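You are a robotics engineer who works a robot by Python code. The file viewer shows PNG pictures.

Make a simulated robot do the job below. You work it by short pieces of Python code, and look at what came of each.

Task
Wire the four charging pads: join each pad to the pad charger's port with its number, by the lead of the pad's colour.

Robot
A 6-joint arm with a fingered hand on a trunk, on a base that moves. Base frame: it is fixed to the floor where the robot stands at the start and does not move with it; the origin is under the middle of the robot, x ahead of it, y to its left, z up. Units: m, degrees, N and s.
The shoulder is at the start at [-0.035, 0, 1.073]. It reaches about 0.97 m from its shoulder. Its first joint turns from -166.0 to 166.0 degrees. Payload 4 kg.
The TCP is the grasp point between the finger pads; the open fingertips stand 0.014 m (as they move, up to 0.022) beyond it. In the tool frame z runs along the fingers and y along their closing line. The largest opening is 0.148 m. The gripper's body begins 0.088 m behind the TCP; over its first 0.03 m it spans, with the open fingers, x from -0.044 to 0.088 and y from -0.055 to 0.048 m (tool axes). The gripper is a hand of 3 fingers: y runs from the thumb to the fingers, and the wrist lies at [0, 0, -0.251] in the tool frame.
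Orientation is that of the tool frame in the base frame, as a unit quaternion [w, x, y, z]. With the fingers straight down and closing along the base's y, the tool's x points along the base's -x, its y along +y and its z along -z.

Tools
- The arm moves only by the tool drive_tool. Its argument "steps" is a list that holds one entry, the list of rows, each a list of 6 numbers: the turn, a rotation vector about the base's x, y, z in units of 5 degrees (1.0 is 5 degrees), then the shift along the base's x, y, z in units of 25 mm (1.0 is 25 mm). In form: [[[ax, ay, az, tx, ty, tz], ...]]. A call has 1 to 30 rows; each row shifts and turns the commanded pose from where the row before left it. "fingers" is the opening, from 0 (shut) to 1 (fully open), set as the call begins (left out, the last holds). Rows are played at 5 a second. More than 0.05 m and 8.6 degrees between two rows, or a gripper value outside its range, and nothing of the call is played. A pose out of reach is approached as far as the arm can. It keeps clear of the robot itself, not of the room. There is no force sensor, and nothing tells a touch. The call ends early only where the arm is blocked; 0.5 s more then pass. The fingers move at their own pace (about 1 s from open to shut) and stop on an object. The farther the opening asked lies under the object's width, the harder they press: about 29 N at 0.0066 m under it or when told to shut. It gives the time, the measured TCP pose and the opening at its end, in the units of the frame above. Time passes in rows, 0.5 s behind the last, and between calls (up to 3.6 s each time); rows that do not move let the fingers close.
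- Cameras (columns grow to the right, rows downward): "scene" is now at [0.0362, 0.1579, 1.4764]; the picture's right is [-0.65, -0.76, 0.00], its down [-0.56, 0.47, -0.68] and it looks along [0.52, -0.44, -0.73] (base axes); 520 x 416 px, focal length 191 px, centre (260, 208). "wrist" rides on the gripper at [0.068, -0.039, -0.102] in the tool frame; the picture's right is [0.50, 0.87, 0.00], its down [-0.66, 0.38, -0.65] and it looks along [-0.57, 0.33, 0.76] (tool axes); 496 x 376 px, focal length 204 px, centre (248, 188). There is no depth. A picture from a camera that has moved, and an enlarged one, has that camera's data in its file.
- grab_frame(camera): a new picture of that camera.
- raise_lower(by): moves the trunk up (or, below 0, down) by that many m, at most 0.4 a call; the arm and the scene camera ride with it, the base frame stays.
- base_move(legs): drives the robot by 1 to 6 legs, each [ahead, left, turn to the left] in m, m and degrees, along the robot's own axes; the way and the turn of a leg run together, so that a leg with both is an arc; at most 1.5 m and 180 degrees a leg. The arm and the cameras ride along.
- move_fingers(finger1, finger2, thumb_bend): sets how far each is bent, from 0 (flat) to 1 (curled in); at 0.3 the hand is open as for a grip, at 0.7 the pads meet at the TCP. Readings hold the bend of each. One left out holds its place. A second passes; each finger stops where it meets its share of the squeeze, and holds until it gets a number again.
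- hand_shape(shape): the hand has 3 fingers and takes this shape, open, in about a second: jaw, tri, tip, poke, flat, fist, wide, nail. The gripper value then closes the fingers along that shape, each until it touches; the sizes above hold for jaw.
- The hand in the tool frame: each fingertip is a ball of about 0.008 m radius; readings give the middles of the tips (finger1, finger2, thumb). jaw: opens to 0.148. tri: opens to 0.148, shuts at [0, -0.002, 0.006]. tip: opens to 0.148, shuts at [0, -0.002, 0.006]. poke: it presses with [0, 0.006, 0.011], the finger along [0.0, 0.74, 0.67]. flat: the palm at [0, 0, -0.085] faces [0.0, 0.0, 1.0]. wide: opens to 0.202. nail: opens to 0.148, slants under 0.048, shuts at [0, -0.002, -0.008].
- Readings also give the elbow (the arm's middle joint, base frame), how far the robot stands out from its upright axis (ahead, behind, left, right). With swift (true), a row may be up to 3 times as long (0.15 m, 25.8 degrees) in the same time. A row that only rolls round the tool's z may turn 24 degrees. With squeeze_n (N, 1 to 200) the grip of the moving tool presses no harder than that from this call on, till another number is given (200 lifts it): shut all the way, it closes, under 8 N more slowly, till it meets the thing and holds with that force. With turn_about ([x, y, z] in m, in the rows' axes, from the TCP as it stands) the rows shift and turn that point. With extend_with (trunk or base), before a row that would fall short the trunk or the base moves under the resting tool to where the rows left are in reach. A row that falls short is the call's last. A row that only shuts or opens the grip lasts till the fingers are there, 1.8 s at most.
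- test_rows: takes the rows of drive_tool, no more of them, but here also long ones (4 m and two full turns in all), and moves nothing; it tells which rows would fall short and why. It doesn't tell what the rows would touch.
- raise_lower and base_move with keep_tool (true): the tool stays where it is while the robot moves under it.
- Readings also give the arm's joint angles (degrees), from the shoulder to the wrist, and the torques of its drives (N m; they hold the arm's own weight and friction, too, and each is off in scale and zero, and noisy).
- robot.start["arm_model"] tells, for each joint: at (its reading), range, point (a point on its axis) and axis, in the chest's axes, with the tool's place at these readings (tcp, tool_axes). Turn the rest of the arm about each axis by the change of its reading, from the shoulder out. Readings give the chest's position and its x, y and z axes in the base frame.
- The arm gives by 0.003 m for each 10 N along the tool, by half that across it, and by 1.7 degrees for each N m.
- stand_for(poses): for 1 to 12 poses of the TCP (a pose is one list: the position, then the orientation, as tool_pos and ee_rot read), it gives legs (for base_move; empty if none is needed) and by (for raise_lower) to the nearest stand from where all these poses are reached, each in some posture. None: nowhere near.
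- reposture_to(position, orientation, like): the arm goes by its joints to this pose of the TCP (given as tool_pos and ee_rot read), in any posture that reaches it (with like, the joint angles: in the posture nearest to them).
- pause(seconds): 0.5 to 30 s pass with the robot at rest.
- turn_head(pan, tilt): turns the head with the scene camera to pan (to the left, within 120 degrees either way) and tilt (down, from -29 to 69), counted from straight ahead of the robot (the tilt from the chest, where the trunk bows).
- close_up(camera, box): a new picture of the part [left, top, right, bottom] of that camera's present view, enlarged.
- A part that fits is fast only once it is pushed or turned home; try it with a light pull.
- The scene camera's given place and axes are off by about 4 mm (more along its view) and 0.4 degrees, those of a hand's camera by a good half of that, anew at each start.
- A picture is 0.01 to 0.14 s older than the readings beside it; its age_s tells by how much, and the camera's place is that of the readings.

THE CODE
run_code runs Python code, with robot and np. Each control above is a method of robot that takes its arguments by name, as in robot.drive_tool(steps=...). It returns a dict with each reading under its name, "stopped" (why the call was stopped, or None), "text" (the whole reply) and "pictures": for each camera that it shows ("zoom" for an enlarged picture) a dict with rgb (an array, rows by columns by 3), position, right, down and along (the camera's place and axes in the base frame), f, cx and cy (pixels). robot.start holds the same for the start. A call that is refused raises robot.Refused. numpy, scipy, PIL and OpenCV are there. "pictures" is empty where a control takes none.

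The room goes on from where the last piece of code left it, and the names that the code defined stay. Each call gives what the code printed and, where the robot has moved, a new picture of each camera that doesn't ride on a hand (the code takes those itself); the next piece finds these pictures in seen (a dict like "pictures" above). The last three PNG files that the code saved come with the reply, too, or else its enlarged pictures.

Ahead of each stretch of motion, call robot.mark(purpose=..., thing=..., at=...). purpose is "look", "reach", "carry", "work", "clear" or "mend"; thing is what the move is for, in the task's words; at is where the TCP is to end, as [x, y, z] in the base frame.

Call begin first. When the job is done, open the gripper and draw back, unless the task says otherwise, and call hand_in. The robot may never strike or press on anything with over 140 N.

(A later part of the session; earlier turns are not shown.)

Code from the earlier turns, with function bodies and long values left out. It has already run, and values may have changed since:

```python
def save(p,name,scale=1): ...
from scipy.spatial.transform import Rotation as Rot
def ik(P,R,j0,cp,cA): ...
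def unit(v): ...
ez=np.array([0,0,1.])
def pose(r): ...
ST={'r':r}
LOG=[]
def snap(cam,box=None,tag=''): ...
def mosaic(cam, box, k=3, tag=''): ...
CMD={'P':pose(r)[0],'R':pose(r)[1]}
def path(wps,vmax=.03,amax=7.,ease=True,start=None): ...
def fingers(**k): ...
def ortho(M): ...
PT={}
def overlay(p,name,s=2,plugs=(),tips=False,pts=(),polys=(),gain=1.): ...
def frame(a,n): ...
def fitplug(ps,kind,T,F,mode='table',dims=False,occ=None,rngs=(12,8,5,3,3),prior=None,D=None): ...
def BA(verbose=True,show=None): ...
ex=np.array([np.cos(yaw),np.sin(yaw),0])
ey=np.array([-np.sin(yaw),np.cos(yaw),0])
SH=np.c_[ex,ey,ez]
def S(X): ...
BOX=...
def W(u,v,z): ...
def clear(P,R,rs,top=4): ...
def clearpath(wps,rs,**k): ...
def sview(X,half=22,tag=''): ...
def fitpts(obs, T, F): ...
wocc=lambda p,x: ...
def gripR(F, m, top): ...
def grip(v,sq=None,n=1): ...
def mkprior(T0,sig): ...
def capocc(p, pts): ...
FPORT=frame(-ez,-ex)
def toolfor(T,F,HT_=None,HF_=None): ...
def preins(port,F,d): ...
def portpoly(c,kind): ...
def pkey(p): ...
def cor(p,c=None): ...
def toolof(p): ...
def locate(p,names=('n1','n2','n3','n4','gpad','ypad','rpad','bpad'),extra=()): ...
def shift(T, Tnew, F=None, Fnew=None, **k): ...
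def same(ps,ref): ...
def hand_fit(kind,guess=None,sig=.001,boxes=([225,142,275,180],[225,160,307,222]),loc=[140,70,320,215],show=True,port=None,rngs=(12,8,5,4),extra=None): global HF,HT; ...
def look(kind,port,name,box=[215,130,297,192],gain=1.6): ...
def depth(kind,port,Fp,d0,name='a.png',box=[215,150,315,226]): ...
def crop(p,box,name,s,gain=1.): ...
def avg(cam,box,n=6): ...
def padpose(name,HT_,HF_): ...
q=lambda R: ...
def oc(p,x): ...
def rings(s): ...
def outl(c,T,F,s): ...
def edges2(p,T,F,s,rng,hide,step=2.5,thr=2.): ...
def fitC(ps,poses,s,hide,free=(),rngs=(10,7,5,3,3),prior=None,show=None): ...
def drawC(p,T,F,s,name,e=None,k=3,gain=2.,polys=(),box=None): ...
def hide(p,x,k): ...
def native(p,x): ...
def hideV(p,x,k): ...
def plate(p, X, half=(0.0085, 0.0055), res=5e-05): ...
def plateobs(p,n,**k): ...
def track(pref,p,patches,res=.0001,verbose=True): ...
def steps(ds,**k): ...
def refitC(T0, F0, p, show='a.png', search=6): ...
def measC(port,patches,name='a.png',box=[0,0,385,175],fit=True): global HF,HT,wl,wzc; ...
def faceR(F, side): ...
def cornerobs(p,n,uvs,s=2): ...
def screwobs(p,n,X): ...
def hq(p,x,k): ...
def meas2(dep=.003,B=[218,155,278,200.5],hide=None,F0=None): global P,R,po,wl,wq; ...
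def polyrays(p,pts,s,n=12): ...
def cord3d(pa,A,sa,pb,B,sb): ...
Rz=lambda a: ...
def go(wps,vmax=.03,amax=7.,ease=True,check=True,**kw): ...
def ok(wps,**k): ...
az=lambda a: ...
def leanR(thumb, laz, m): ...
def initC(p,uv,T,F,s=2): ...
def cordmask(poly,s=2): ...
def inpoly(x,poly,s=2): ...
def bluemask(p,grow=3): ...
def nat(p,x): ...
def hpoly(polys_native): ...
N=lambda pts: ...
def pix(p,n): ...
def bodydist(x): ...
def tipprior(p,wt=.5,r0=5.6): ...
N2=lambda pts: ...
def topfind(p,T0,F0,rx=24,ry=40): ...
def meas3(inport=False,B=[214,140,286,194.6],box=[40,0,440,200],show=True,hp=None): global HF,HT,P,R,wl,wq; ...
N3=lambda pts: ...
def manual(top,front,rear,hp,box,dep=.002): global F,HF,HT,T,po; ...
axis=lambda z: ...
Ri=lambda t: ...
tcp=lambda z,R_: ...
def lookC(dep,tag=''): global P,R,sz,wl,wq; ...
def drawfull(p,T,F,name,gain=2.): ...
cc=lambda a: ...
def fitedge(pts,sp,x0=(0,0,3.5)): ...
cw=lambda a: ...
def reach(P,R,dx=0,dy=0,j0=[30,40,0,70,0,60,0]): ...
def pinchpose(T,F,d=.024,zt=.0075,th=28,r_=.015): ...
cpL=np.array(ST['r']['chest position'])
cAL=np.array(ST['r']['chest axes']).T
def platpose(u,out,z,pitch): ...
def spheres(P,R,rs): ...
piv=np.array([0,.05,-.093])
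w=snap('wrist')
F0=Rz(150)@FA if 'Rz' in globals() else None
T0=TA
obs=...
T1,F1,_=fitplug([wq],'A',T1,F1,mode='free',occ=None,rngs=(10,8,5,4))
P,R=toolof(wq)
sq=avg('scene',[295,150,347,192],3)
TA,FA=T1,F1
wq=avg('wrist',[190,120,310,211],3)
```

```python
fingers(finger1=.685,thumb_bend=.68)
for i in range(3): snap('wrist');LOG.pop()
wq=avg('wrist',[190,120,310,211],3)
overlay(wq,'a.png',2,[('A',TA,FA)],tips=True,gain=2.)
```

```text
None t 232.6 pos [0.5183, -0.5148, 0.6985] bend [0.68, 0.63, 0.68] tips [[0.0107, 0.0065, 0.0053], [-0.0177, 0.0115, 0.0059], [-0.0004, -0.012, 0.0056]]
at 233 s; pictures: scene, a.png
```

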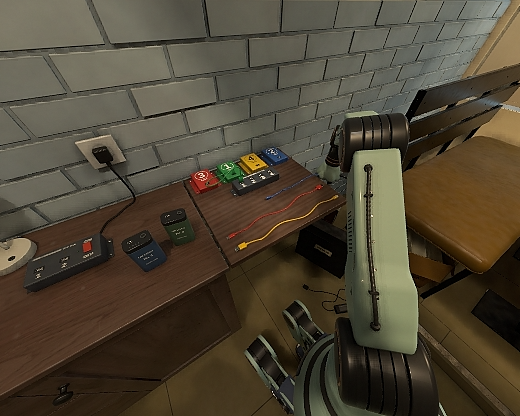

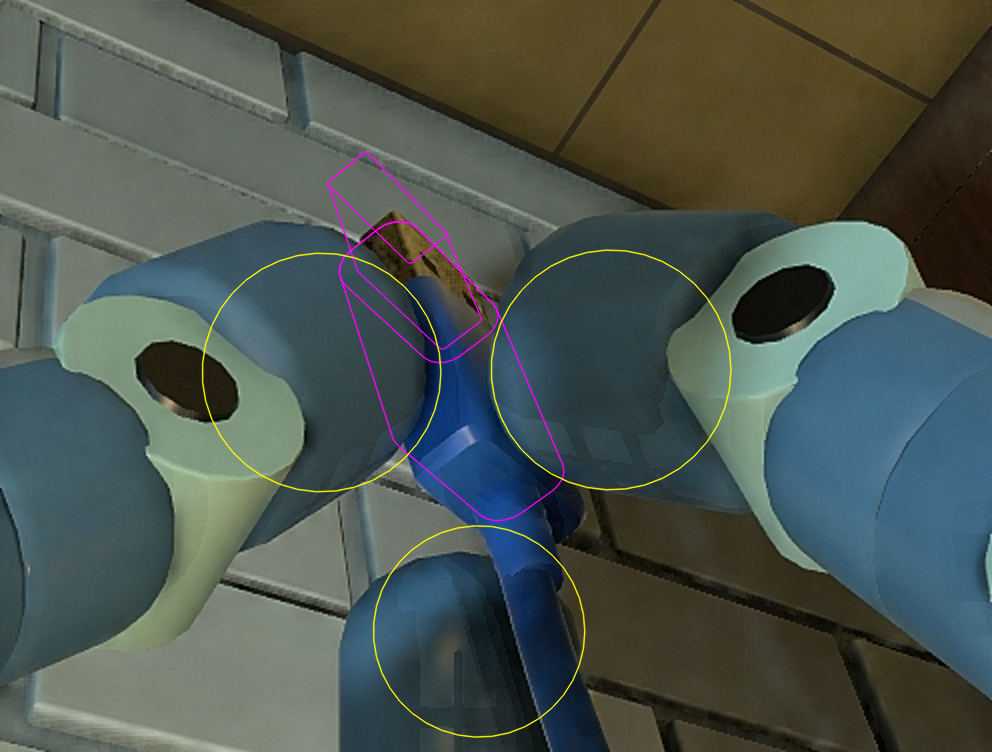

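```python
wq=avg('wrist',[215,145,297,207],4)
T1,F1,_=fitplug([wq],'A',TA+toolof(wq)[1]@[-.001,.005,0],FA,mode='free',occ=capocc,rngs=(16,10,8,5,4))
P,R=toolof(wq);print('in tool',R.T@(T1-F1[:,2]*.026-P),R.T@F1)
overlay(wq,'a.png',2,[('A',T1,F1)],gain=2.5)
from scipy.optimize import fsolve,brentq
def sd(p,c,th,rho=6.3):
    b=np.array([-np.sin(th),np.cos(th)]);n=np.array([-b[1],b[0]]);q=np.abs([(p-c)@b,(p-c)@n])-[5.2,1.45]
    return np.linalg.norm(np.maximum(q,0))+min(q.max(),0)-2.3-rho
e1,e2,e3=np.array([.866,.5]),np.array([-.866,.5]),np.array([0,-1.])
for r1,r3 in [(12.5,12),(9,12),(7,14),(12.5,9),(15,7),(10,10),(9,9),(7,12),(6,16)]:
    o=[]
    for th in range(0,61,6):
        t=np.radians(th);c=fsolve(lambda c:[sd(e1*r1,c,t),sd(e3*r3,c,t)],e2*4)
        try:o.append(round(brentq(lambda r:sd(e2*r,c,t),max(c@e2,0)+3,40),1))
        except: o.append(None)
    print(r1,r3,o)
```

```text
fit [ 0.5194 -0.5128  0.6688] a [ 0.0733 -0.0741 -0.9946] n [ 0.8649 -0.4917  0.1004] med res 0.96 n 124 
in tool [0.001  0.0021 0.0041] [[-0.3836 -0.9192 -0.0897]
 [ 0.9063 -0.356  -0.2278]
 [ 0.1775 -0.1687  0.9696]]
code200:13: RuntimeWarning: The iteration is not making good progress, as measured by the 
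 improvement from the last ten iterations.
  t=np.radians(th);c=fsolve(lambda c:[sd(e1*r1,c,t),sd(e3*r3,c,t)],e2*4)
12.5 12 [10.7, 10.7, 11.0, 11.4, 11.7, 11.7, 11.4, 8.8, 9.7, 5.0, 10.3]
9 12 [14.2, 14.5, 14.9, 15.4, 16.0, 16.5, 16.9, 17.3, 17.5, 17.5, 17.6]
7 14 [15.5, 15.6, 15.7, 15.9, 16.2, 16.5, 16.6, 16.6, 16.6, 16.8, 16.9]
12.5 9 [10.7, 10.7, 11.1, 11.8, 12.9, 14.1, 15.2, 16.1, 16.7, 17.0, 17.0]
15 7 [8.2, 7.9, 7.9, 8.1, 8.8, 10.2, 12.1, 13.5, 14.5, 15.0, 15.2]
10 10 [13.2, 13.6, 14.2, 15.1, 16.0, 16.9, 17.7, 18.3, 18.7, 18.8, 18.7]
9 9 [14.2, 14.7, 15.5, 16.6, 17.6, 18.7, 19.5, 20.0, 20.3, 20.4, 20.3]
7 12 [16.1, 16.4, 16.8, 17.2, 17.7, 18.2, 18.6, 18.8, 18.9, 19.0, 19.2]
6 16 [15.1, 15.1, 15.0, 15.0, 15.1, 15.1, 15.0, 14.8, 14.7, 14.6, 14.4]
at 233 s; pictures: a.png
```

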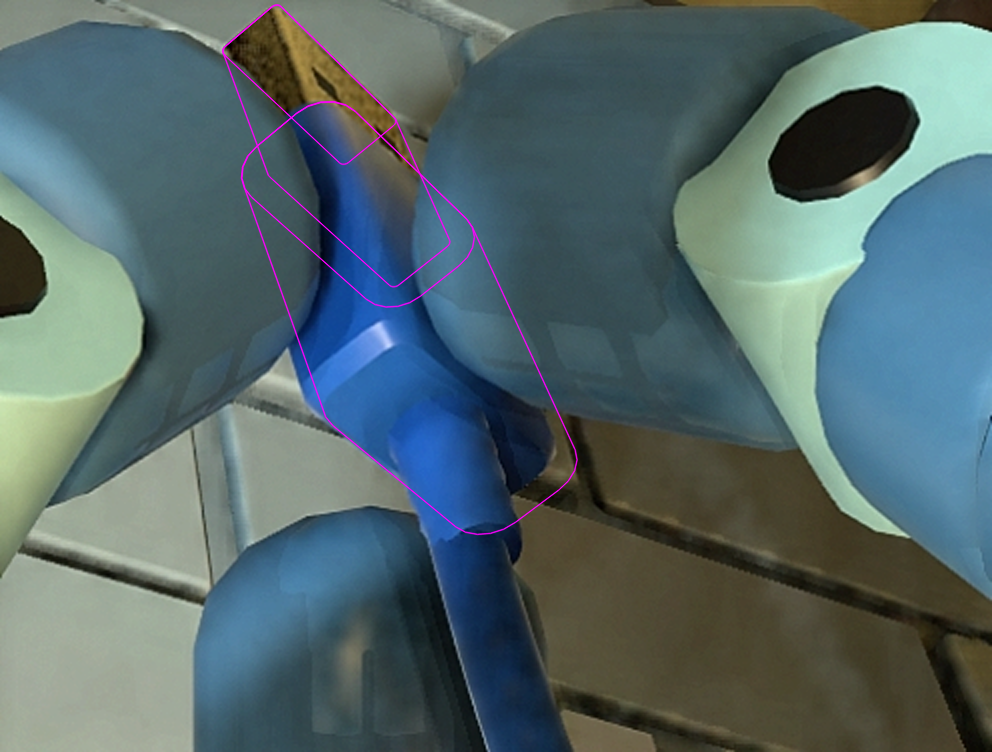

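```python
axs=unit(np.array([0,.002,.006])-piv)
Rn=CMD['R']@Rot.from_rotvec(-axs*np.radians(17)).as_matrix();Pn=CMD['P']+CMD['R']@piv-Rn@piv
P,R=toolof(wq);Pm=P+(Pn-CMD['P']);Rm=Rn@CMD['R'].T@R
print(clear(Pm,Rm,[.015]*3,3))
go([(Pn,Rn)],vmax=.006,amax=5,fingers=.09)
for i in range(3): snap('wrist');LOG.pop()
wq=avg('wrist',[190,120,310,211],3)
overlay(wq,'a.png',2,[('A',TA,FA)],tips=True,gain=2.)
```

```text
[(np.float64(3.6), 'bump', 'shelf'), (np.float64(4.7), 'lobe1', 'shelf'), (np.float64(7.8), 'pl1', 'shelf')]
rows 5 t 234.1 pos [ 0.5192 -0.514   0.6979] err mm [-0.6  1.  -1.3] deg [-0.1  -0.03 -0.13] j [49.6, 43.1, 0.0, 64.9, 12.0, 75.1, -152.4] tq [4.52, -21.98, 0.18, -6.38, 0.11, 0.07, 0.02] bend [0.66, 0.66, 0.67] tips [[0.012, 0.0071, 0.0069], [-0.0127, 0.007, 0.0058], [0.0, -0.0153, 0.0052]]
at 234 s; pictures: scene, a.png
```

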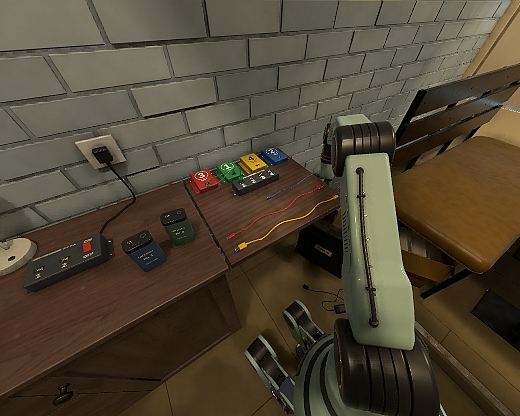

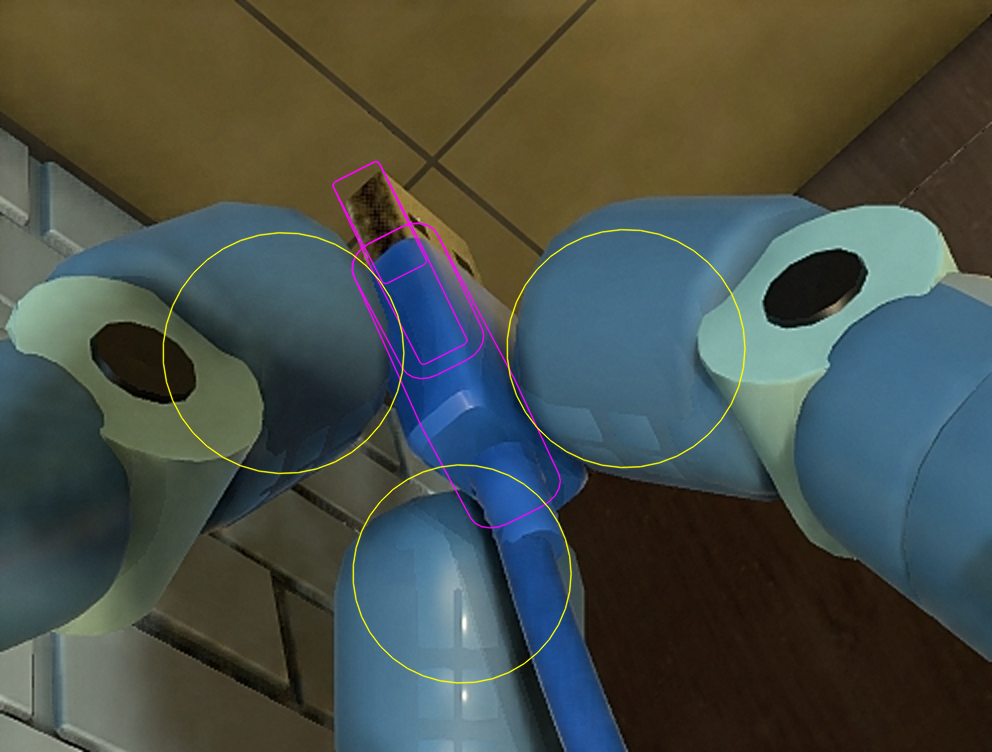

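```python
steps([-ex*.00125]*2)
for i in range(3): snap('wrist');LOG.pop()
wq=avg('wrist',[190,120,310,211],3)
overlay(wq,'a.png',2,tips=True,gain=2.)
sq=avg('scene',[295,150,347,192],3);overlay(sq,'b.png',2,gain=1.8)
```

```text
None t 234.6 [0.5169, -0.5142, 0.6979] tq [4.54, -21.43, 0.21, -6.72, -0.03, 0.38, 0.01] tips [[0.012, 0.0071, 0.0069], [-0.0127, 0.007, 0.0058], [0.0, -0.0153, 0.0052]]
at 235 s; pictures: scene, a.png, b.png
```

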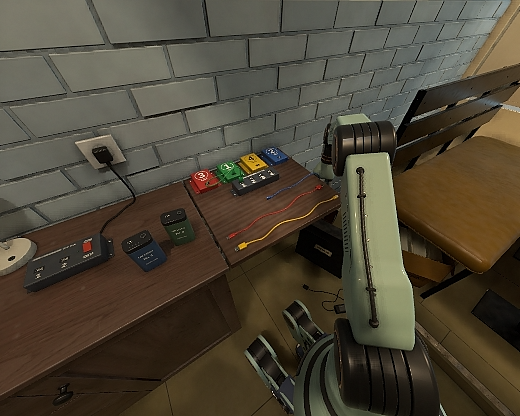

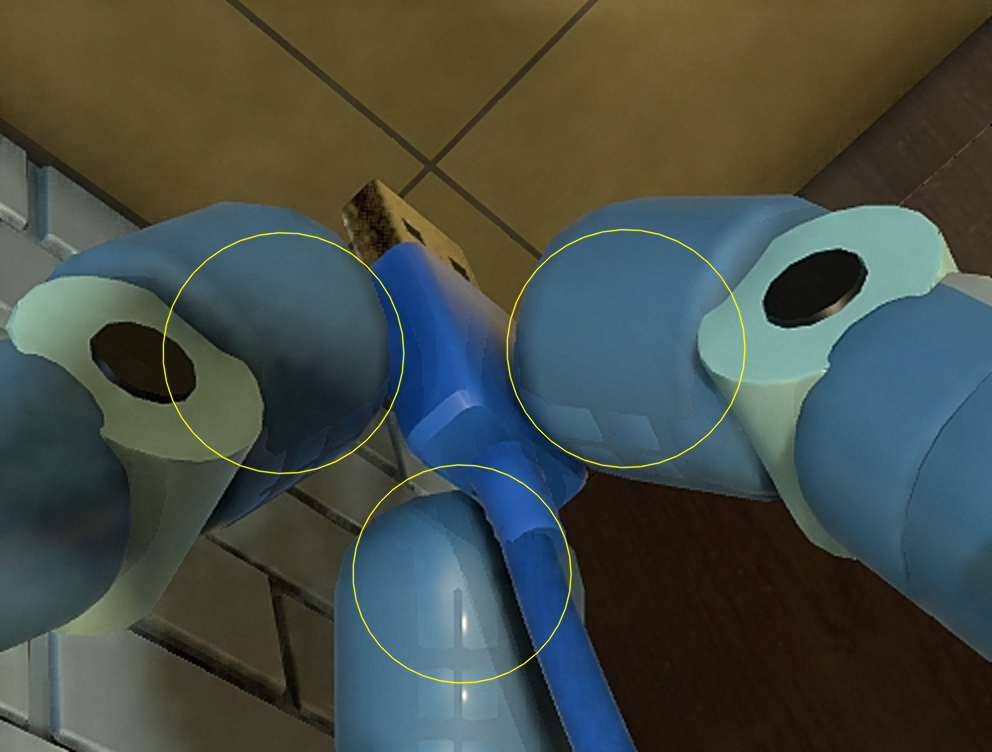

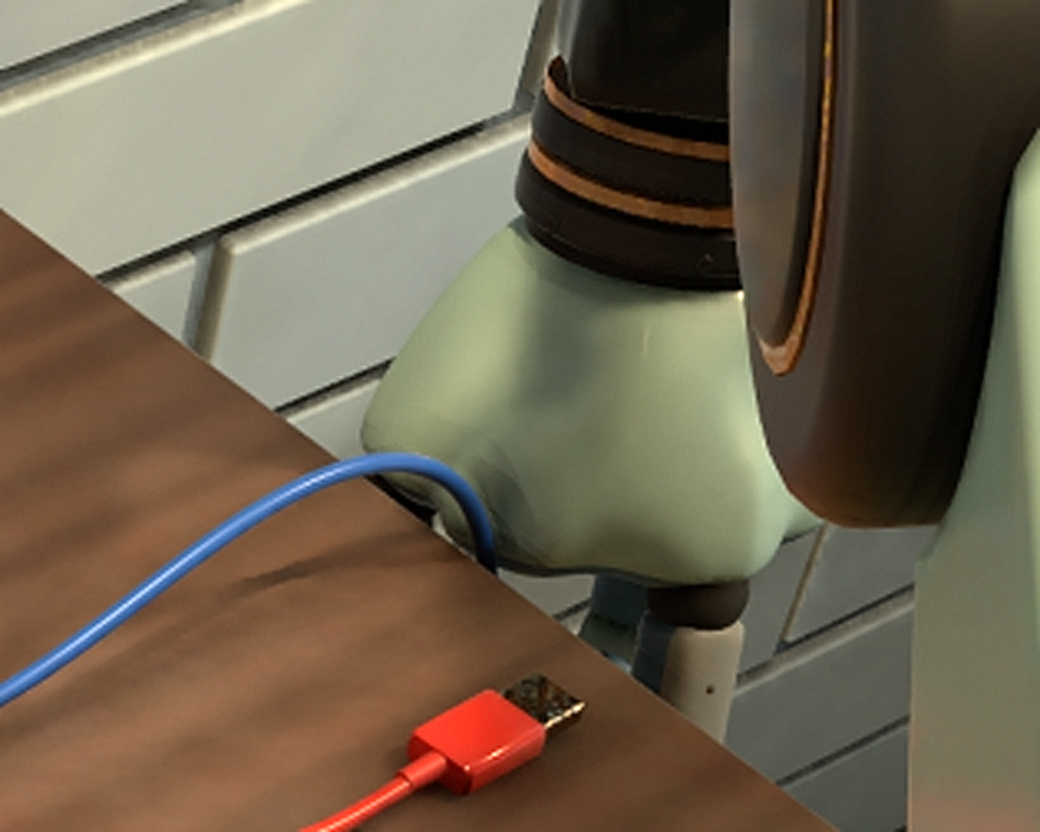

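```python
grip(.14,8,2)
for i in range(3): snap('wrist');LOG.pop()
wq=avg('wrist',[190,120,310,211],3)
overlay(wq,'a.png',2,tips=True,gain=2.)
```

```text
None t 235.4 pos [0.517, -0.5143, 0.6978] width 0.0192 bend [0.64, 0.65, 0.65] tips [[0.0162, 0.009, 0.006], [-0.0153, 0.0092, 0.0064], [-0.0001, -0.0186, 0.0057]] tq [4.43, -22.2, 0.19, -6.39, 0.01, 0.19, -0.03]
at 235 s; pictures: scene, a.png
```

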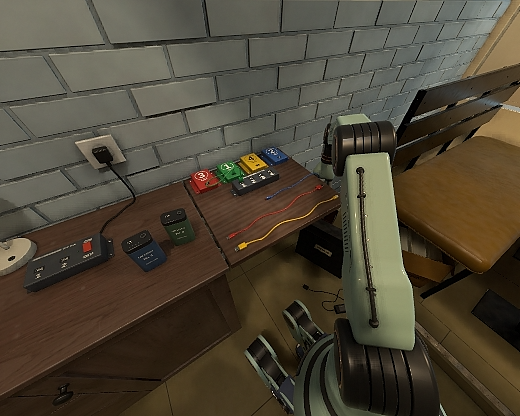

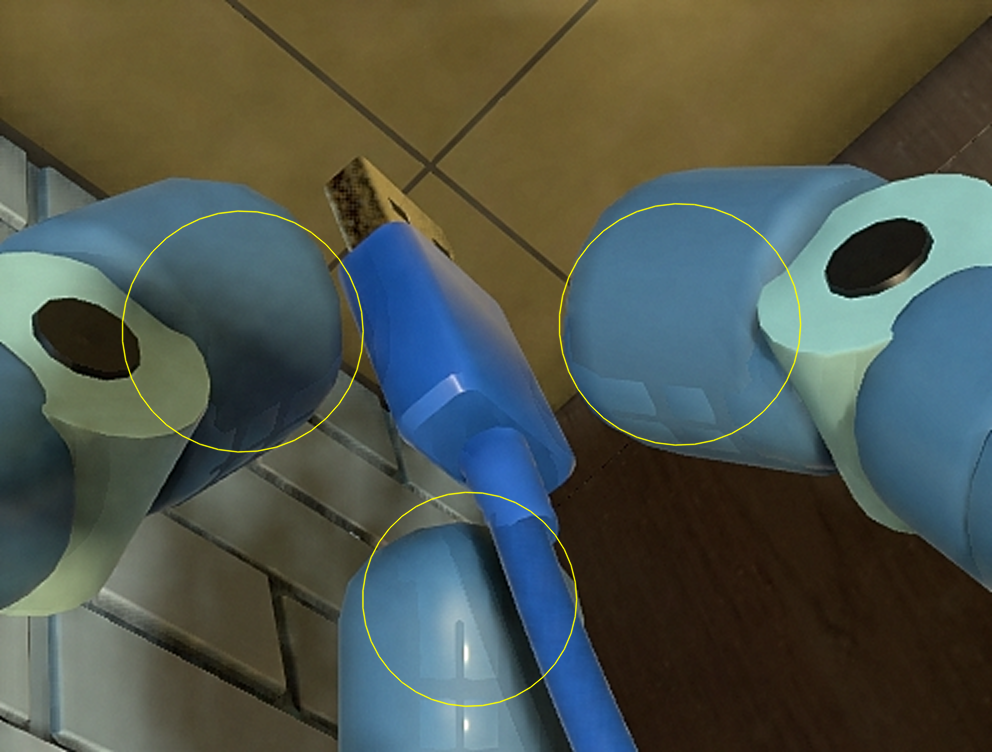

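```python
wq=avg('wrist',[215,142,297,204],5)
P,R=toolof(wq)
Fg=R@np.array([[-0.4018,-0.9144,-0.0501],[0.8914,-0.378,-0.2501],[0.2097,-0.1452,0.9669]]);Fg=ortho(Fg);Tg=P+R@[.002,-.002,.009]+Fg[:,2]*.023
T1,F1,_=fitplug([wq],'A',Tg,Fg,mode='free',occ=capocc,rngs=(16,10,8,5,4))
print('in tool',R.T@(T1-F1[:,2]*.026-P),R.T@F1)
overlay(wq,'a.png',2,[('A',T1,F1)],gain=2.2)
HT,HF=R.T@(T1-P),R.T@F1
HT=HT+np.array([0,.002,0])-(HT-HF[:,2]*.026)*[1,1,0]
v1=S(PT['p1'])[1]
BOX['gA']=([.680,v1-.0076,.836],[.688,v1+.0076,.859]);BOX['gAr']=([.681,v1-.003,.859],[.687,v1+.003,.869])
for dep in (0,.004,.0105):
    Pp,Rp=toolfor(PT['p2']-ez*dep,FPORT);print(dep,clear(Pp,Rp,[.011,.011,.012],3))
print(SH.T@Rp, reach(Pp,Rp,j0=[20,40,0,70,0,60,60]))
```

```text
fit [ 0.5128 -0.5181  0.6671] a [ 0.0125 -0.0756 -0.9971] n [ 0.9771 -0.2107  0.0282] med res 0.32 n 199 
in tool [ 0.0035 -0.0018  0.0056] [[-0.3615 -0.9276 -0.094 ]
 [ 0.9093 -0.3285 -0.2553]
 [ 0.206  -0.1778  0.9623]]
0 [(np.float64(1.7), 'dj2', 'gAr'), (np.float64(4.3), 'cap2', 'gA'), (np.float64(6.5), 'dj2', 'gA')]
0.004 [(np.float64(0.5), 'dj2', 'gAr'), (np.float64(2.6), 'cap2', 'gA'), (np.float64(3.3), 'dj2', 'gA')]
0.0105 [(np.float64(-0.9), 'dj2', 'gA'), (np.float64(0.4), 'dj2', 'gAr'), (np.float64(2.1), 'cap2', 'gA')]
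[[ 0.9276  0.3285  0.1778]
 [ 0.3615 -0.9093 -0.206 ]
 [ 0.094   0.2553 -0.9623]] ([12.0, 32.0, 0.0, 97.0, -17.0, 32.0, 80.0], np.float64(0.0))
at 235 s; pictures: a.png
```

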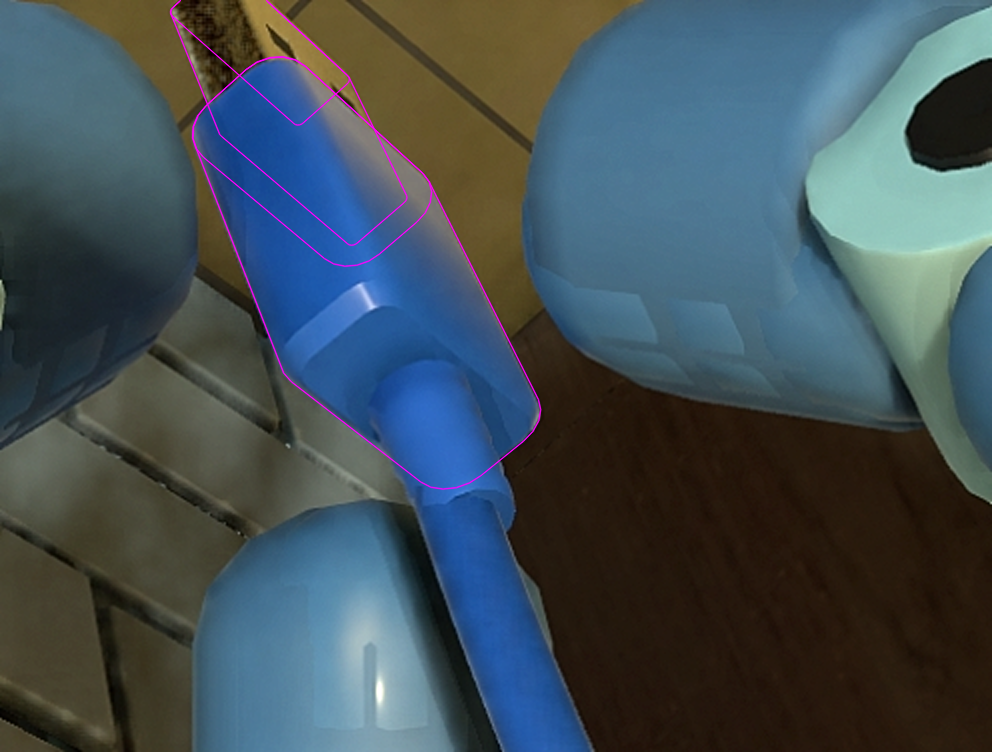

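```python
grip(0,6,4)
for i in range(3): snap('wrist');LOG.pop()
wq=avg('wrist',[205,135,305,211],4)
P,R=toolof(wq)
T1,F1,_=fitplug([wq],'A',P+R@HT,R@HF,mode='free',occ=capocc,rngs=(20,14,10,8,5,4),prior=mkprior(P+R@HT,.002))
print('in tool',R.T@(T1-F1[:,2]*.026-P),R.T@F1)
overlay(wq,'a.png',2,[('A',T1,F1)],gain=2.2);crop(wq,[0,0,496,376],'b.png',2,2.5)
```

```text
None t 237.0 pos [0.517, -0.5143, 0.6978] width 0.0067 bend [0.69, 0.69, 0.68] tips [[0.0087, 0.005, 0.0058], [-0.0097, 0.0046, 0.0048], [0.0, -0.0098, 0.0047]] tq [4.45, -21.8, 0.1, -6.78, 0.07, 0.28, 0.01]
fit [ 0.5155 -0.5134  0.6677] a [ 0.0261 -0.0823 -0.9963] n [ 0.9666 -0.2522  0.0461] med res 0.04 n 254 
in tool [0.0005 0.0026 0.0056] [[-0.4023 -0.9093 -0.1061]
 [ 0.8932 -0.3644 -0.2635]
 [ 0.2009 -0.2007  0.9588]]
at 237 s; pictures: scene, a.png, b.png
```

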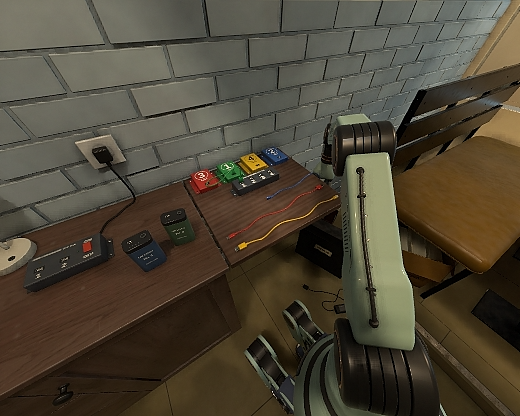

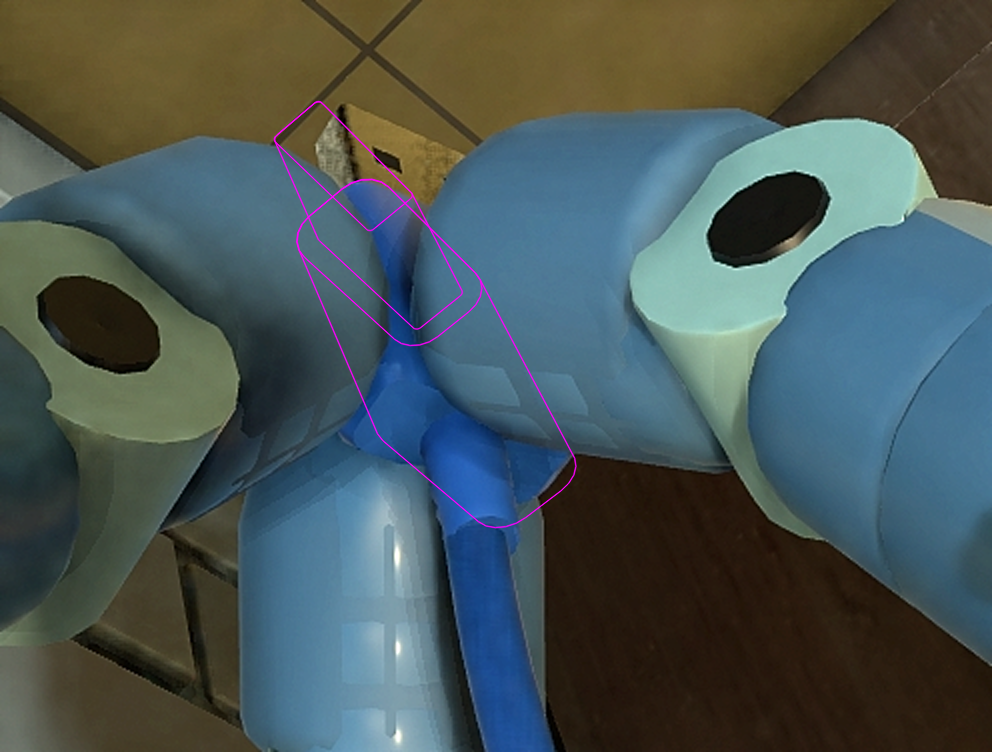

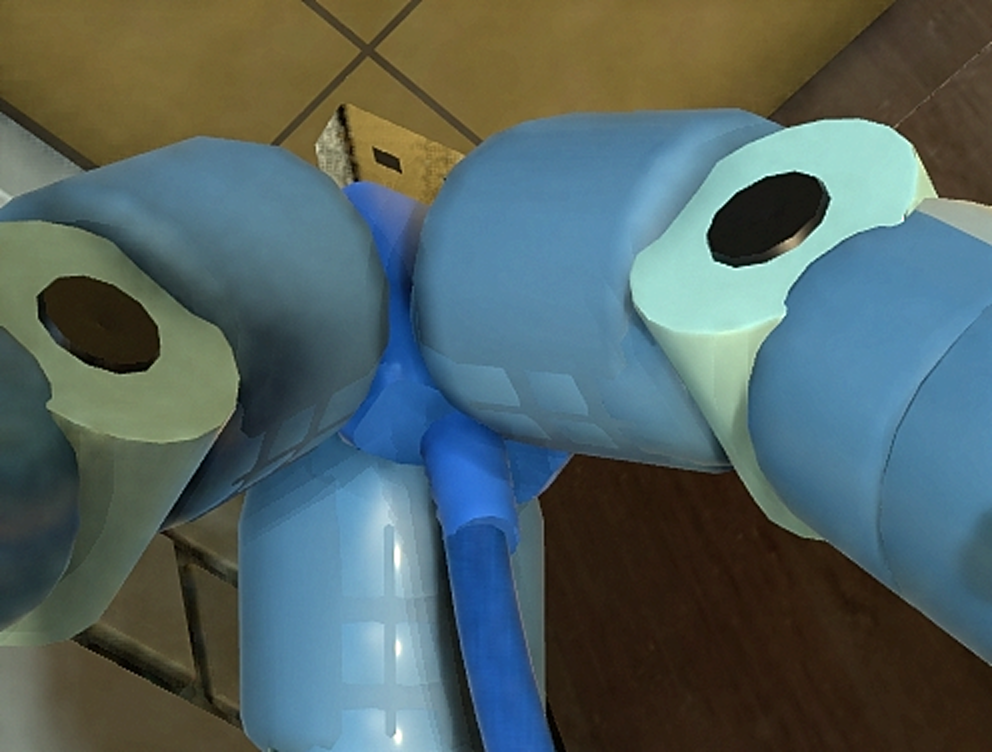

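```python
P,R=toolof(wq)
Fg=frame(R@[0,-.2,1],R@[-1,0,0]);Tg=P+R@[0,.003,.006]+Fg[:,2]*.026
obs=[(wq,np.array(uv)/2,X) for uv,X in [((344,104),(-.0059,-.0022,0)),((315,146),(-.0059,.0022,0)),((387,159),(-.003,-.0022,-.0052)),((462,445),(0,0,-.0326)),((352,432),(-.0068,.0031,-.0326))]]
T1,F1=fitpts(obs,Tg,Fg);print('in tool',R.T@(T1-F1[:,2]*.026-P),R.T@F1)
T1,F1,_=fitplug([wq],'A',T1,F1,mode='free',occ=capocc,rngs=(10,8,5,4),prior=lambda T2,F2:np.tile([(R.T@(T2-F2[:,2]*.026-P))[0]/.0004/8],64))
print('in tool',R.T@(T1-F1[:,2]*.026-P),R.T@F1)
overlay(wq,'a.png',2,[('A',T1,F1)],gain=2.2)
HT,HF=R.T@(T1-P),R.T@F1
for dep in (0,.004,.0105):
    Pp,Rp=toolfor(PT['p2']-ez*dep,FPORT);print(dep,clear(Pp,Rp,[.010,.0105,.0098],3))
```

```text
pts fit [ 0.5151 -0.508   0.6621] a [-0.0787  0.0021 -0.9969] n [ 0.9968  0.0163 -0.0786] res mm [ 0.2 -0.  -0.2 -0.   0.   0.1  0.  -0.2 -0.   0.2]
in tool [-0.0029  0.0045  0.0113] [[-0.1337 -0.9909 -0.0157]
 [ 0.9774 -0.1292 -0.1676]
 [ 0.164  -0.0377  0.9857]]
fit [ 0.5133 -0.5097  0.6657] a [-0.0632  0.0324 -0.9975] n [ 0.9886  0.1392 -0.0581] med res 0.01 n 133 
in tool [0.     0.003  0.0076] [[-0.0097 -0.9993 -0.0355]
 [ 0.9901 -0.0046 -0.1401]
 [ 0.1399 -0.0365  0.9895]]
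0 [(np.float64(1.9), 'dj2', 'gAr'), (np.float64(5.3), 'cap2', 'gAr'), (np.float64(7.1), 'cap2', 'gA')]
0.004 [(np.float64(-1.6), 'dj2', 'gAr'), (np.float64(4.1), 'cap2', 'gA'), (np.float64(4.9), 'cap2', 'gAr')]
0.0105 [(np.float64(-5.9), 'dj2', 'gAr'), (np.float64(0.2), 'dj2', 'gA'), (np.float64(0.8), 'cap2', 'gA')]
at 237 s; pictures: a.png
```

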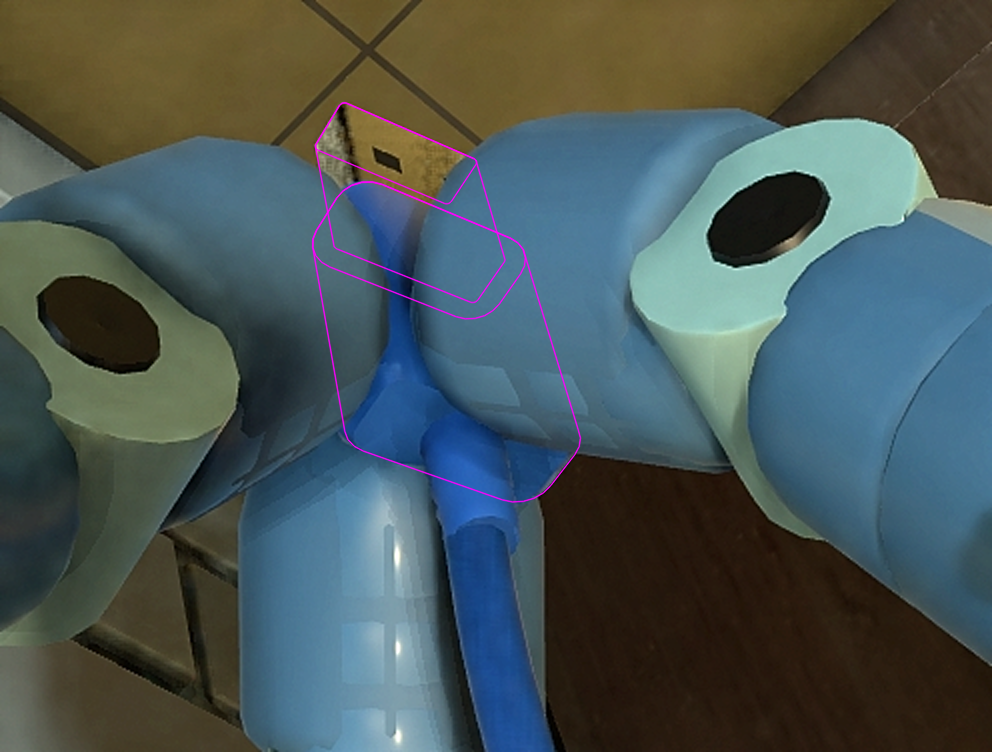

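```python
Pp,Rp=toolfor(PT['p2'],FPORT);print(S(Pp),SH.T@Rp,reach(Pp,Rp,j0=[20,40,0,70,0,60,60]))
print(S(CMD['P']),SH.T@CMD['R'])
R1=leanR(280,180,3)
for v in (-.50,-.53,-.56):
    P1=W(.585,v,.72);j,e=ik(P1,R1,[50,40,0,65,12,75,-150],cpL,cAL);print(v,j.round(0),round(e,3),ok([(P1,R1)]))
    for z in (.92,.96):
        print('   ',z,[reach(W(.585,v,z),leanR(t,180,3),j0=[50,40,0,65,12,75,-140+(280-t)]) for t in (280,180,90)])
```

```text
[ 0.683  -0.1553  0.8696] [[ 0.9993  0.0046  0.0365]
 [ 0.0097 -0.9901 -0.1399]
 [ 0.0355  0.1401 -0.9895]] ([13.0, 34.0, 0.0, 87.0, -8.0, 46.0, 89.0], np.float64(0.0))
[ 0.5813 -0.4412  0.6992] [[-0.955  -0.2626 -0.1377]
 [-0.2822  0.9476  0.1497]
 [ 0.0911  0.1818 -0.9791]]
-0.5 [  54.   39.    0.   70.   15.   61. -153.] 0.0 every row is in reach
    0.92 [([52.0, 44.0, 0.0, 66.0, 11.0, 63.0, -149.0], np.float64(0.0)), ([52.0, 44.0, 0.0, 66.0, 11.0, 63.0, -49.0], np.float64(0.0)), ([52.0, 44.0, 0.0, 66.0, 11.0, 63.0, 41.0], np.float64(0.0))]
    0.96 [([53.0, 41.0, 0.0, 64.0, 11.0, 67.0, -148.0], np.float64(0.0)), ([53.0, 41.0, 0.0, 64.0, 11.0, 67.0, -48.0], np.float64(0.0)), ([53.0, 41.0, 0.0, 64.0, 11.0, 67.0, 42.0], np.float64(0.0))]
-0.53 [  56.   43.    0.   63.   15.   65. -154.] 0.0 every row is in reach
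    0.92 [([54.0, 48.0, 0.0, 59.0, 11.0, 66.0, -150.0], np.float64(0.0)), ([54.0, 48.0, 0.0, 59.0, 11.0, 66.0, -50.0], np.float64(0.0)), ([54.0, 48.0, 0.0, 59.0, 11.0, 66.0, 40.0], np.float64(0.0))]
    0.96 [([54.0, 46.0, 0.0, 56.0, 11.0, 71.0, -150.0], np.float64(0.0)), ([54.0, 46.0, 0.0, 56.0, 11.0, 71.0, -50.0], np.float64(0.0)), ([54.0, 46.0, 0.0, 56.0, 11.0, 71.0, 40.0], np.float64(0.0))]
-0.56 [  58.   48.    0.   54.   15.   69. -155.] 0.0 every row is in reach
    0.92 [([56.0, 53.0, 0.0, 49.0, 11.0, 71.0, -151.0], np.float64(0.0)), ([56.0, 53.0, 0.0, 49.0, 11.0, 71.0, -51.0], np.float64(0.0)), ([56.0, 53.0, 0.0, 49.0, 11.0, 71.0, 39.0], np.float64(0.0))]
    0.96 [([56.0, 51.0, 0.0, 46.0, 11.0, 76.0, -150.0], np.float64(0.0)), ([56.0, 51.0, 0.0, 46.0, 11.0, 76.0, -50.0], np.float64(0.0)), ([56.0, 51.0, 0.0, 45.0, 11.0, 76.0, 40.0], np.float64(0.0))]
at 237 s; pictures: scene
```

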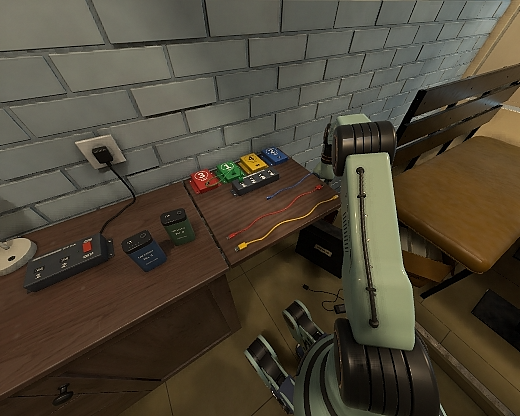

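```python
robot.mark(purpose="carry",thing="blue lead, large plug",at=[float(x) for x in Pp])
Pc,Rc=CMD['P'].copy(),CMD['R'].copy()
wps=[(Pc-ey*.015+ez*.003,Rc),(W(.585,-.535,.755),leanR(255,180,3))]
print(clearpath(wps,[.011]*3,vmax=.025))
go(wps,vmax=.025,amax=7)
r=robot.raise_lower(by=.2);ST['r']=r;CMD['P'],CMD['R']=pose(r);print(r['text'])
w=snap('wrist');overlay(w,'a.png',2,[('A',toolof(w)[0]+toolof(w)[1]@HT,toolof(w)[1]@HF)],gain=1.6)
sq=mosaic('scene',[200,140,400,300],4.5);save(sq,'b.png')
```

```text
[(np.float64(5.3), 'bump', 'shelf', 0), (np.float64(17.5), 'bump', 'shelf', 1), (np.float64(35.4), 'bump', 'shelf', 2)]
rows 7 t 238.8 pos [ 0.508  -0.6082  0.7552] err mm [-0.5 -0.   0.2] deg [-0.37  0.32  0.03] j [57.2, 41.6, 0.0, 59.9, 14.6, 69.3, -128.6] tq [4.84, -22.61, 0.1, -6.89, -0.05, -0.24, -0.03] bend [0.69, 0.69, 0.68] tips [[0.0087, 0.005, 0.0058], [-0.0097, 0.0046, 0.0048], [0.0, -0.0098, 0.0047]]
t: 241.7
tool_pos: [0.5079, -0.6068, 0.9543]
ee_rot: [0.024, 0.196, 0.98, -0.002]
width: 0.0068
shape: jaw
bend: [0.69, 0.69, 0.68]
fingertips: [[0.0087, 0.005, 0.0058], [-0.0097, 0.0046, 0.0048], [0.0, -0.0098, 0.0047]]
joint angles: [54.5, 46.3, 0.0, 55.4, 10.3, 70.7, -124.6]
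joint torques: [3.86, -23.33, 0.35, -7.84, 0.04, -0.12, 0.02]
elbow: [0.3007, -0.3217, 1.2712]
trunk travel left (down, up): [-0.225, 0.092]
robot x, y, heading: [0.129, -0.0757, -0.1]
stands out: [0.432, 0.303, 0.359, 0.582]
chest position: [0.0655, -0.08, 1.0767]
chest axes: [[0.9856, 0.0, -0.1689], [0.0, 1.0, 0.0], [0.1689, 0.0, 0.9856]]
head pan, tilt: [-40.4, 47.0]
at 242 s; pictures: scene, a.png, b.png
```

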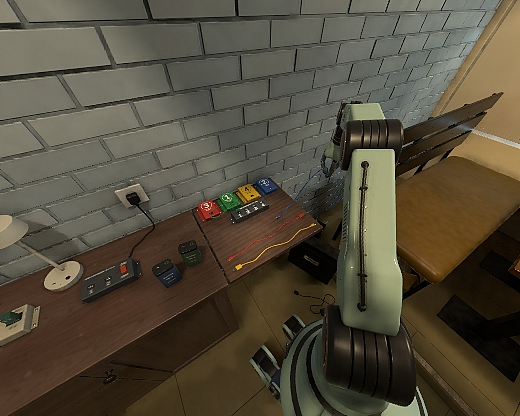

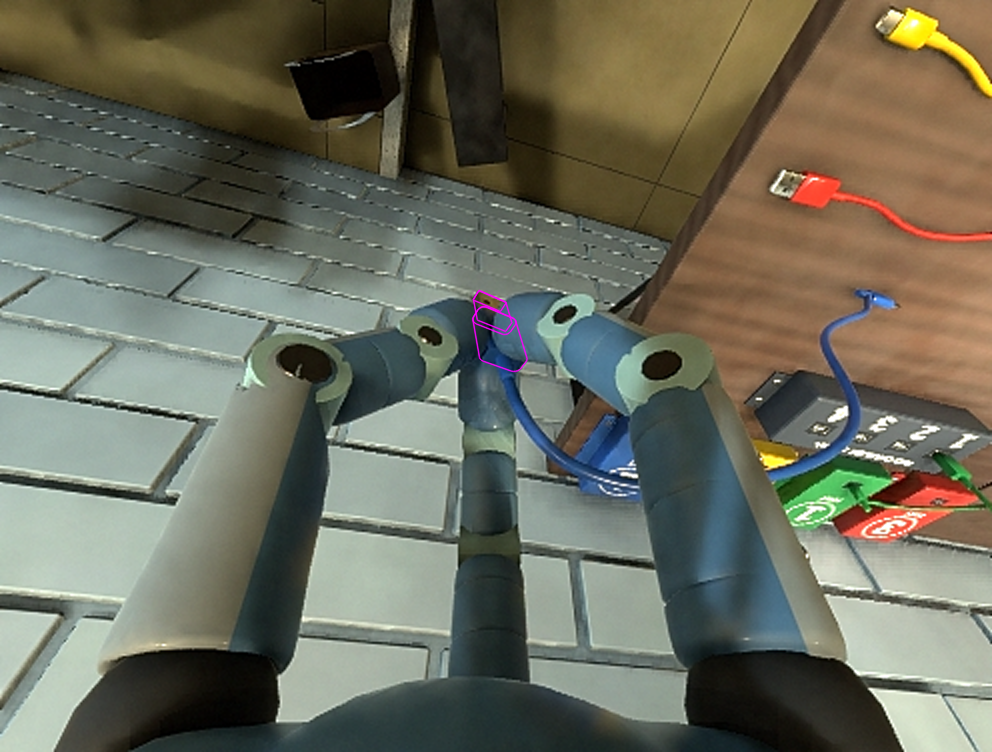

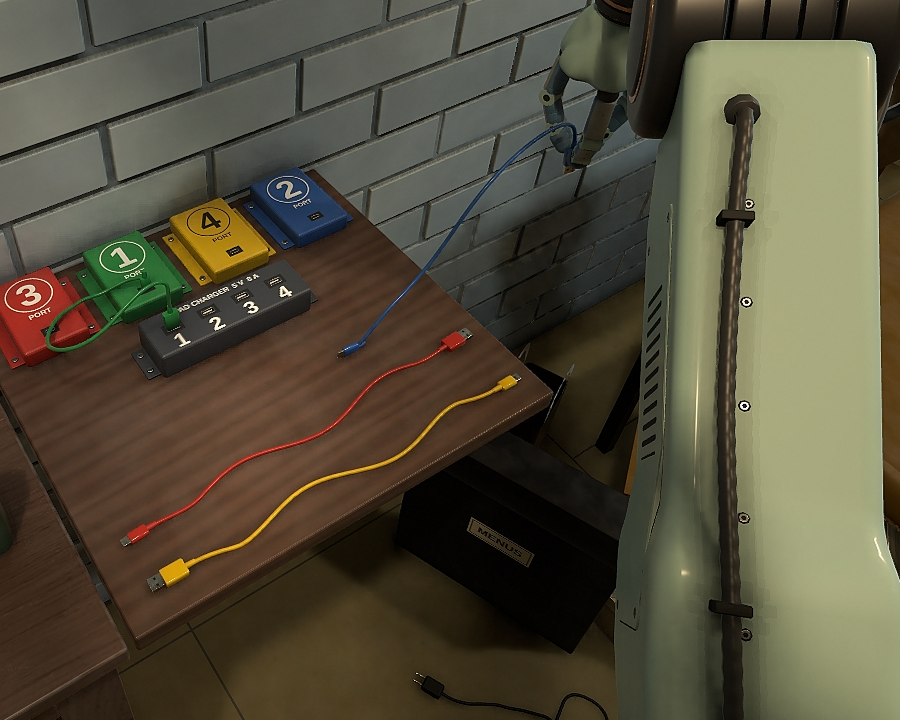

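```python
Ph,Rh=toolfor(PT['p2']+ez*.022-ey*.008,FPORT)
wps=[(W(.585,-.55,1.03),leanR(232,180,7)),(W(.59,-.55,1.075),leanR(195,180,10)),(W(.61,-.53,1.0),leanR(140,170,7)),(W(.635,-.46,.95),leanR(100,140,6)),(W(.66,-.30,.925),leanR(90,105,8)),(Ph,Rh)]
for P,R in wps: print(reach(P,R,j0=[50,40,0,65,12,75,0]))
rows,pp,rr=path(wps,.04,7.4);print(len(rows),np.abs(rows).max(0))
print(robot.test_rows(steps=[rows[:30].tolist()])['text'])
print(clearpath(wps,[.011]*3,vmax=.04,amax=7.4))
```

```text
([58.0, 45.0, 0.0, 46.0, 14.0, 79.0, -103.0], np.float64(0.0))
([59.0, 44.0, 0.0, 41.0, 16.0, 83.0, -66.0], np.float64(0.0))
([54.0, 45.0, 0.0, 51.0, 12.0, 73.0, -9.0], np.float64(0.0))
([46.0, 41.0, 0.0, 65.0, 8.0, 61.0, 39.0], np.float64(0.0))
([29.0, 32.0, 0.0, 83.0, -2.0, 52.0, 71.0], np.float64(0.0))
([14.0, 33.0, 0.0, 86.0, -7.0, 49.0, 88.0], np.float64(0.0))
29 [0.2079 0.2984 1.5311 0.5063 1.8172 1.1306]
every row is in reach
fingertips at the last pose, as now bent (base frame): [[0.663, -0.26, 0.886], [0.644, -0.258, 0.887], [0.656, -0.244, 0.885]]
[(np.float64(23.1), 'cap2', 'gAr', 29), (np.float64(35.9), 'dj2', 'gAr', 28), (np.float64(54.0), 'tip2', 'charger', 27)]
at 242 s; pictures: scene
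```

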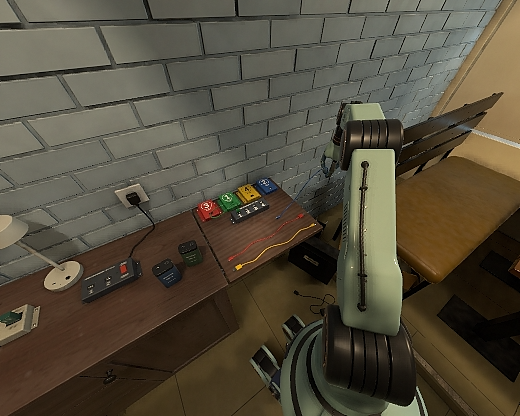

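```python
go(wps[:4],vmax=.035,amax=7.4)
w=snap('wrist');overlay(w,'a.png',2,[('A',toolof(w)[0]+toolof(w)[1]@HT,toolof(w)[1]@HF)],gain=1.6)
sq=mosaic('scene',[200,130,400,290],4.5);save(sq,'b.png')
```

```text
rows 22 t 246.5 pos [ 0.5668 -0.5418  0.9501] err mm [-1.3 -1.3  0.1] deg [-0.17 -0.08 -0.28] j [46.0, 40.2, 0.0, 65.8, 7.7, 61.2, 39.3] tq [2.38, -21.53, 0.2, -7.2, 0.07, -0.34, 0.02] bend [0.69, 0.69, 0.68] tips [[0.0089, 0.004, 0.0059], [-0.0097, 0.0046, 0.0048], [0.0003, -0.0086, 0.0051]]
at 247 s; pictures: scene, a.png, b.png
```

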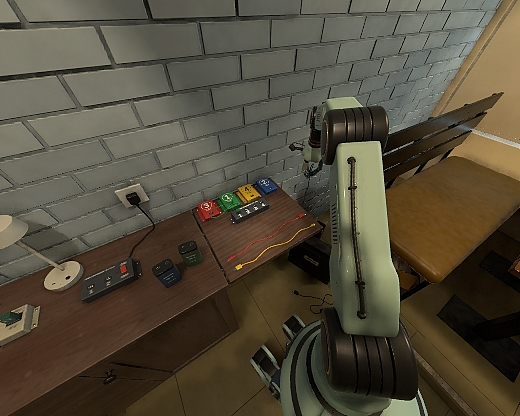

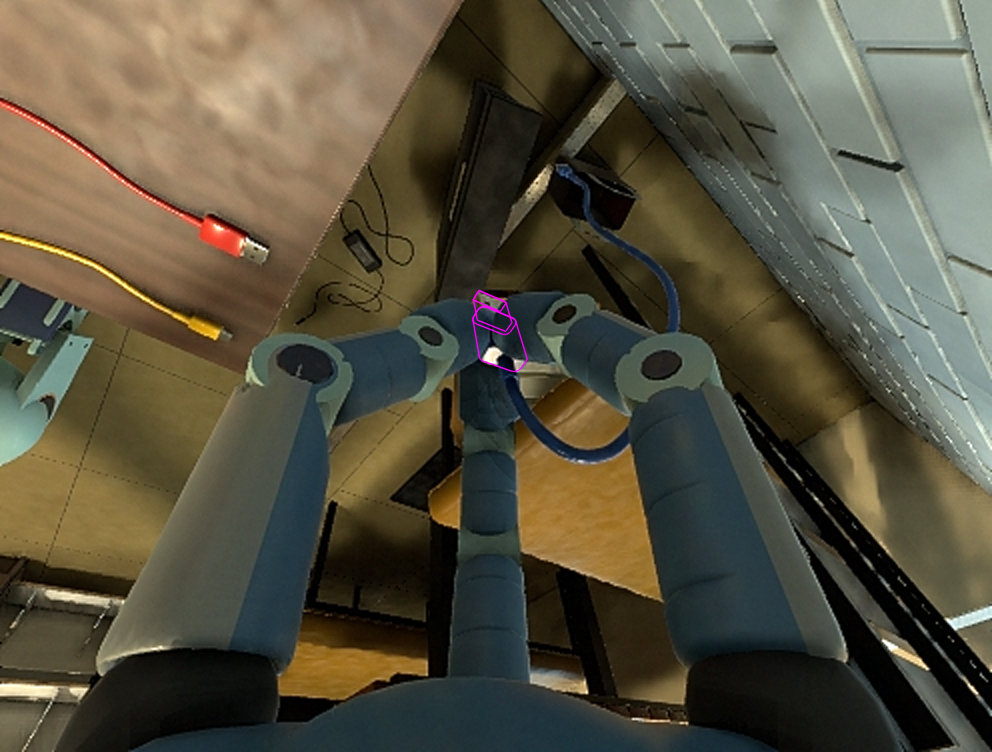

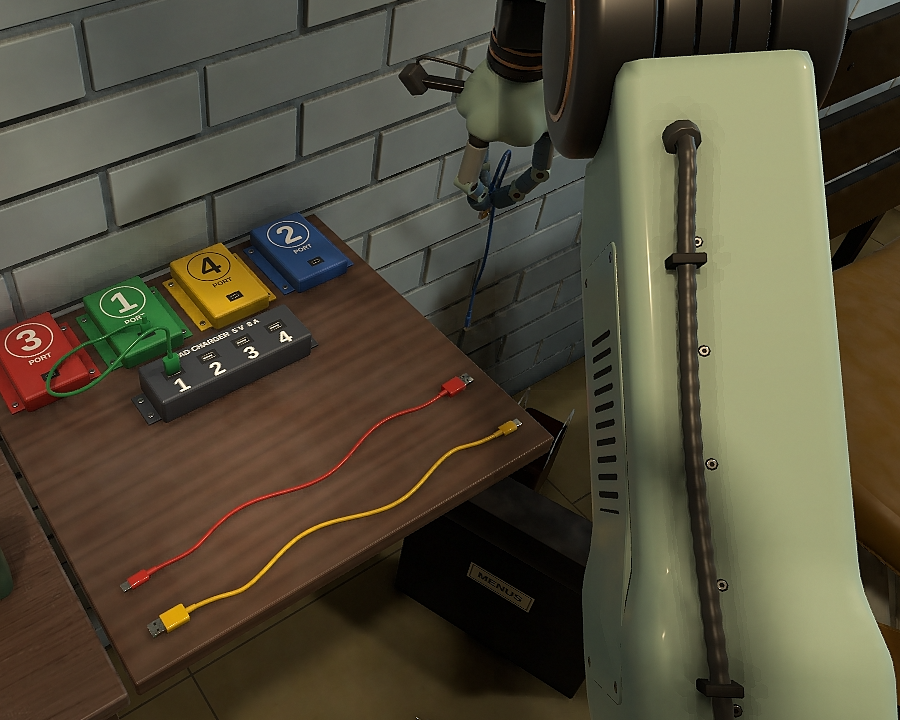

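```python
wps=[(W(.625,-.33,.925),leanR(92,110,7)),(W(.66,-.21,.905),leanR(90,105,8)),(Ph,Rh)]
print(clearpath(wps,[.011]*3,vmax=.025))
go(wps,vmax=.025)
for i in range(3): snap('wrist');LOG.pop()
w=snap('wrist');overlay(w,'a.png',2,[('A',toolof(w)[0]+toolof(w)[1]@HT,toolof(w)[1]@HF)],polys=[portpoly(PT[k],'A') for k in ('p2','p3','p4')],gain=1.6)
sq=mosaic('scene',[190,140,330,250],6);save(sq,'b.png')
```

```text
[(np.float64(23.1), 'cap2', 'gAr', 13), (np.float64(31.1), 'dj2', 'gAr', 12), (np.float64(48.2), 'dj2', 'gAr', 11)]
rows 13 t 250.2 pos [ 0.6569 -0.2528  0.8909] err mm [ 1.7  0.  -0.7] deg [-0.32  0.06  0.11] j [14.1, 32.6, 0.0, 86.3, -7.5, 48.8, 88.2] tq [1.75, -20.15, 0.14, -6.52, 0.02, -0.07, -0.04] bend [0.69, 0.69, 0.68] tips [[0.0089, 0.004, 0.0059], [-0.0097, 0.0046, 0.0048], [0.0003, -0.0086, 0.0051]]
at 251 s; pictures: scene, a.png, b.png
```

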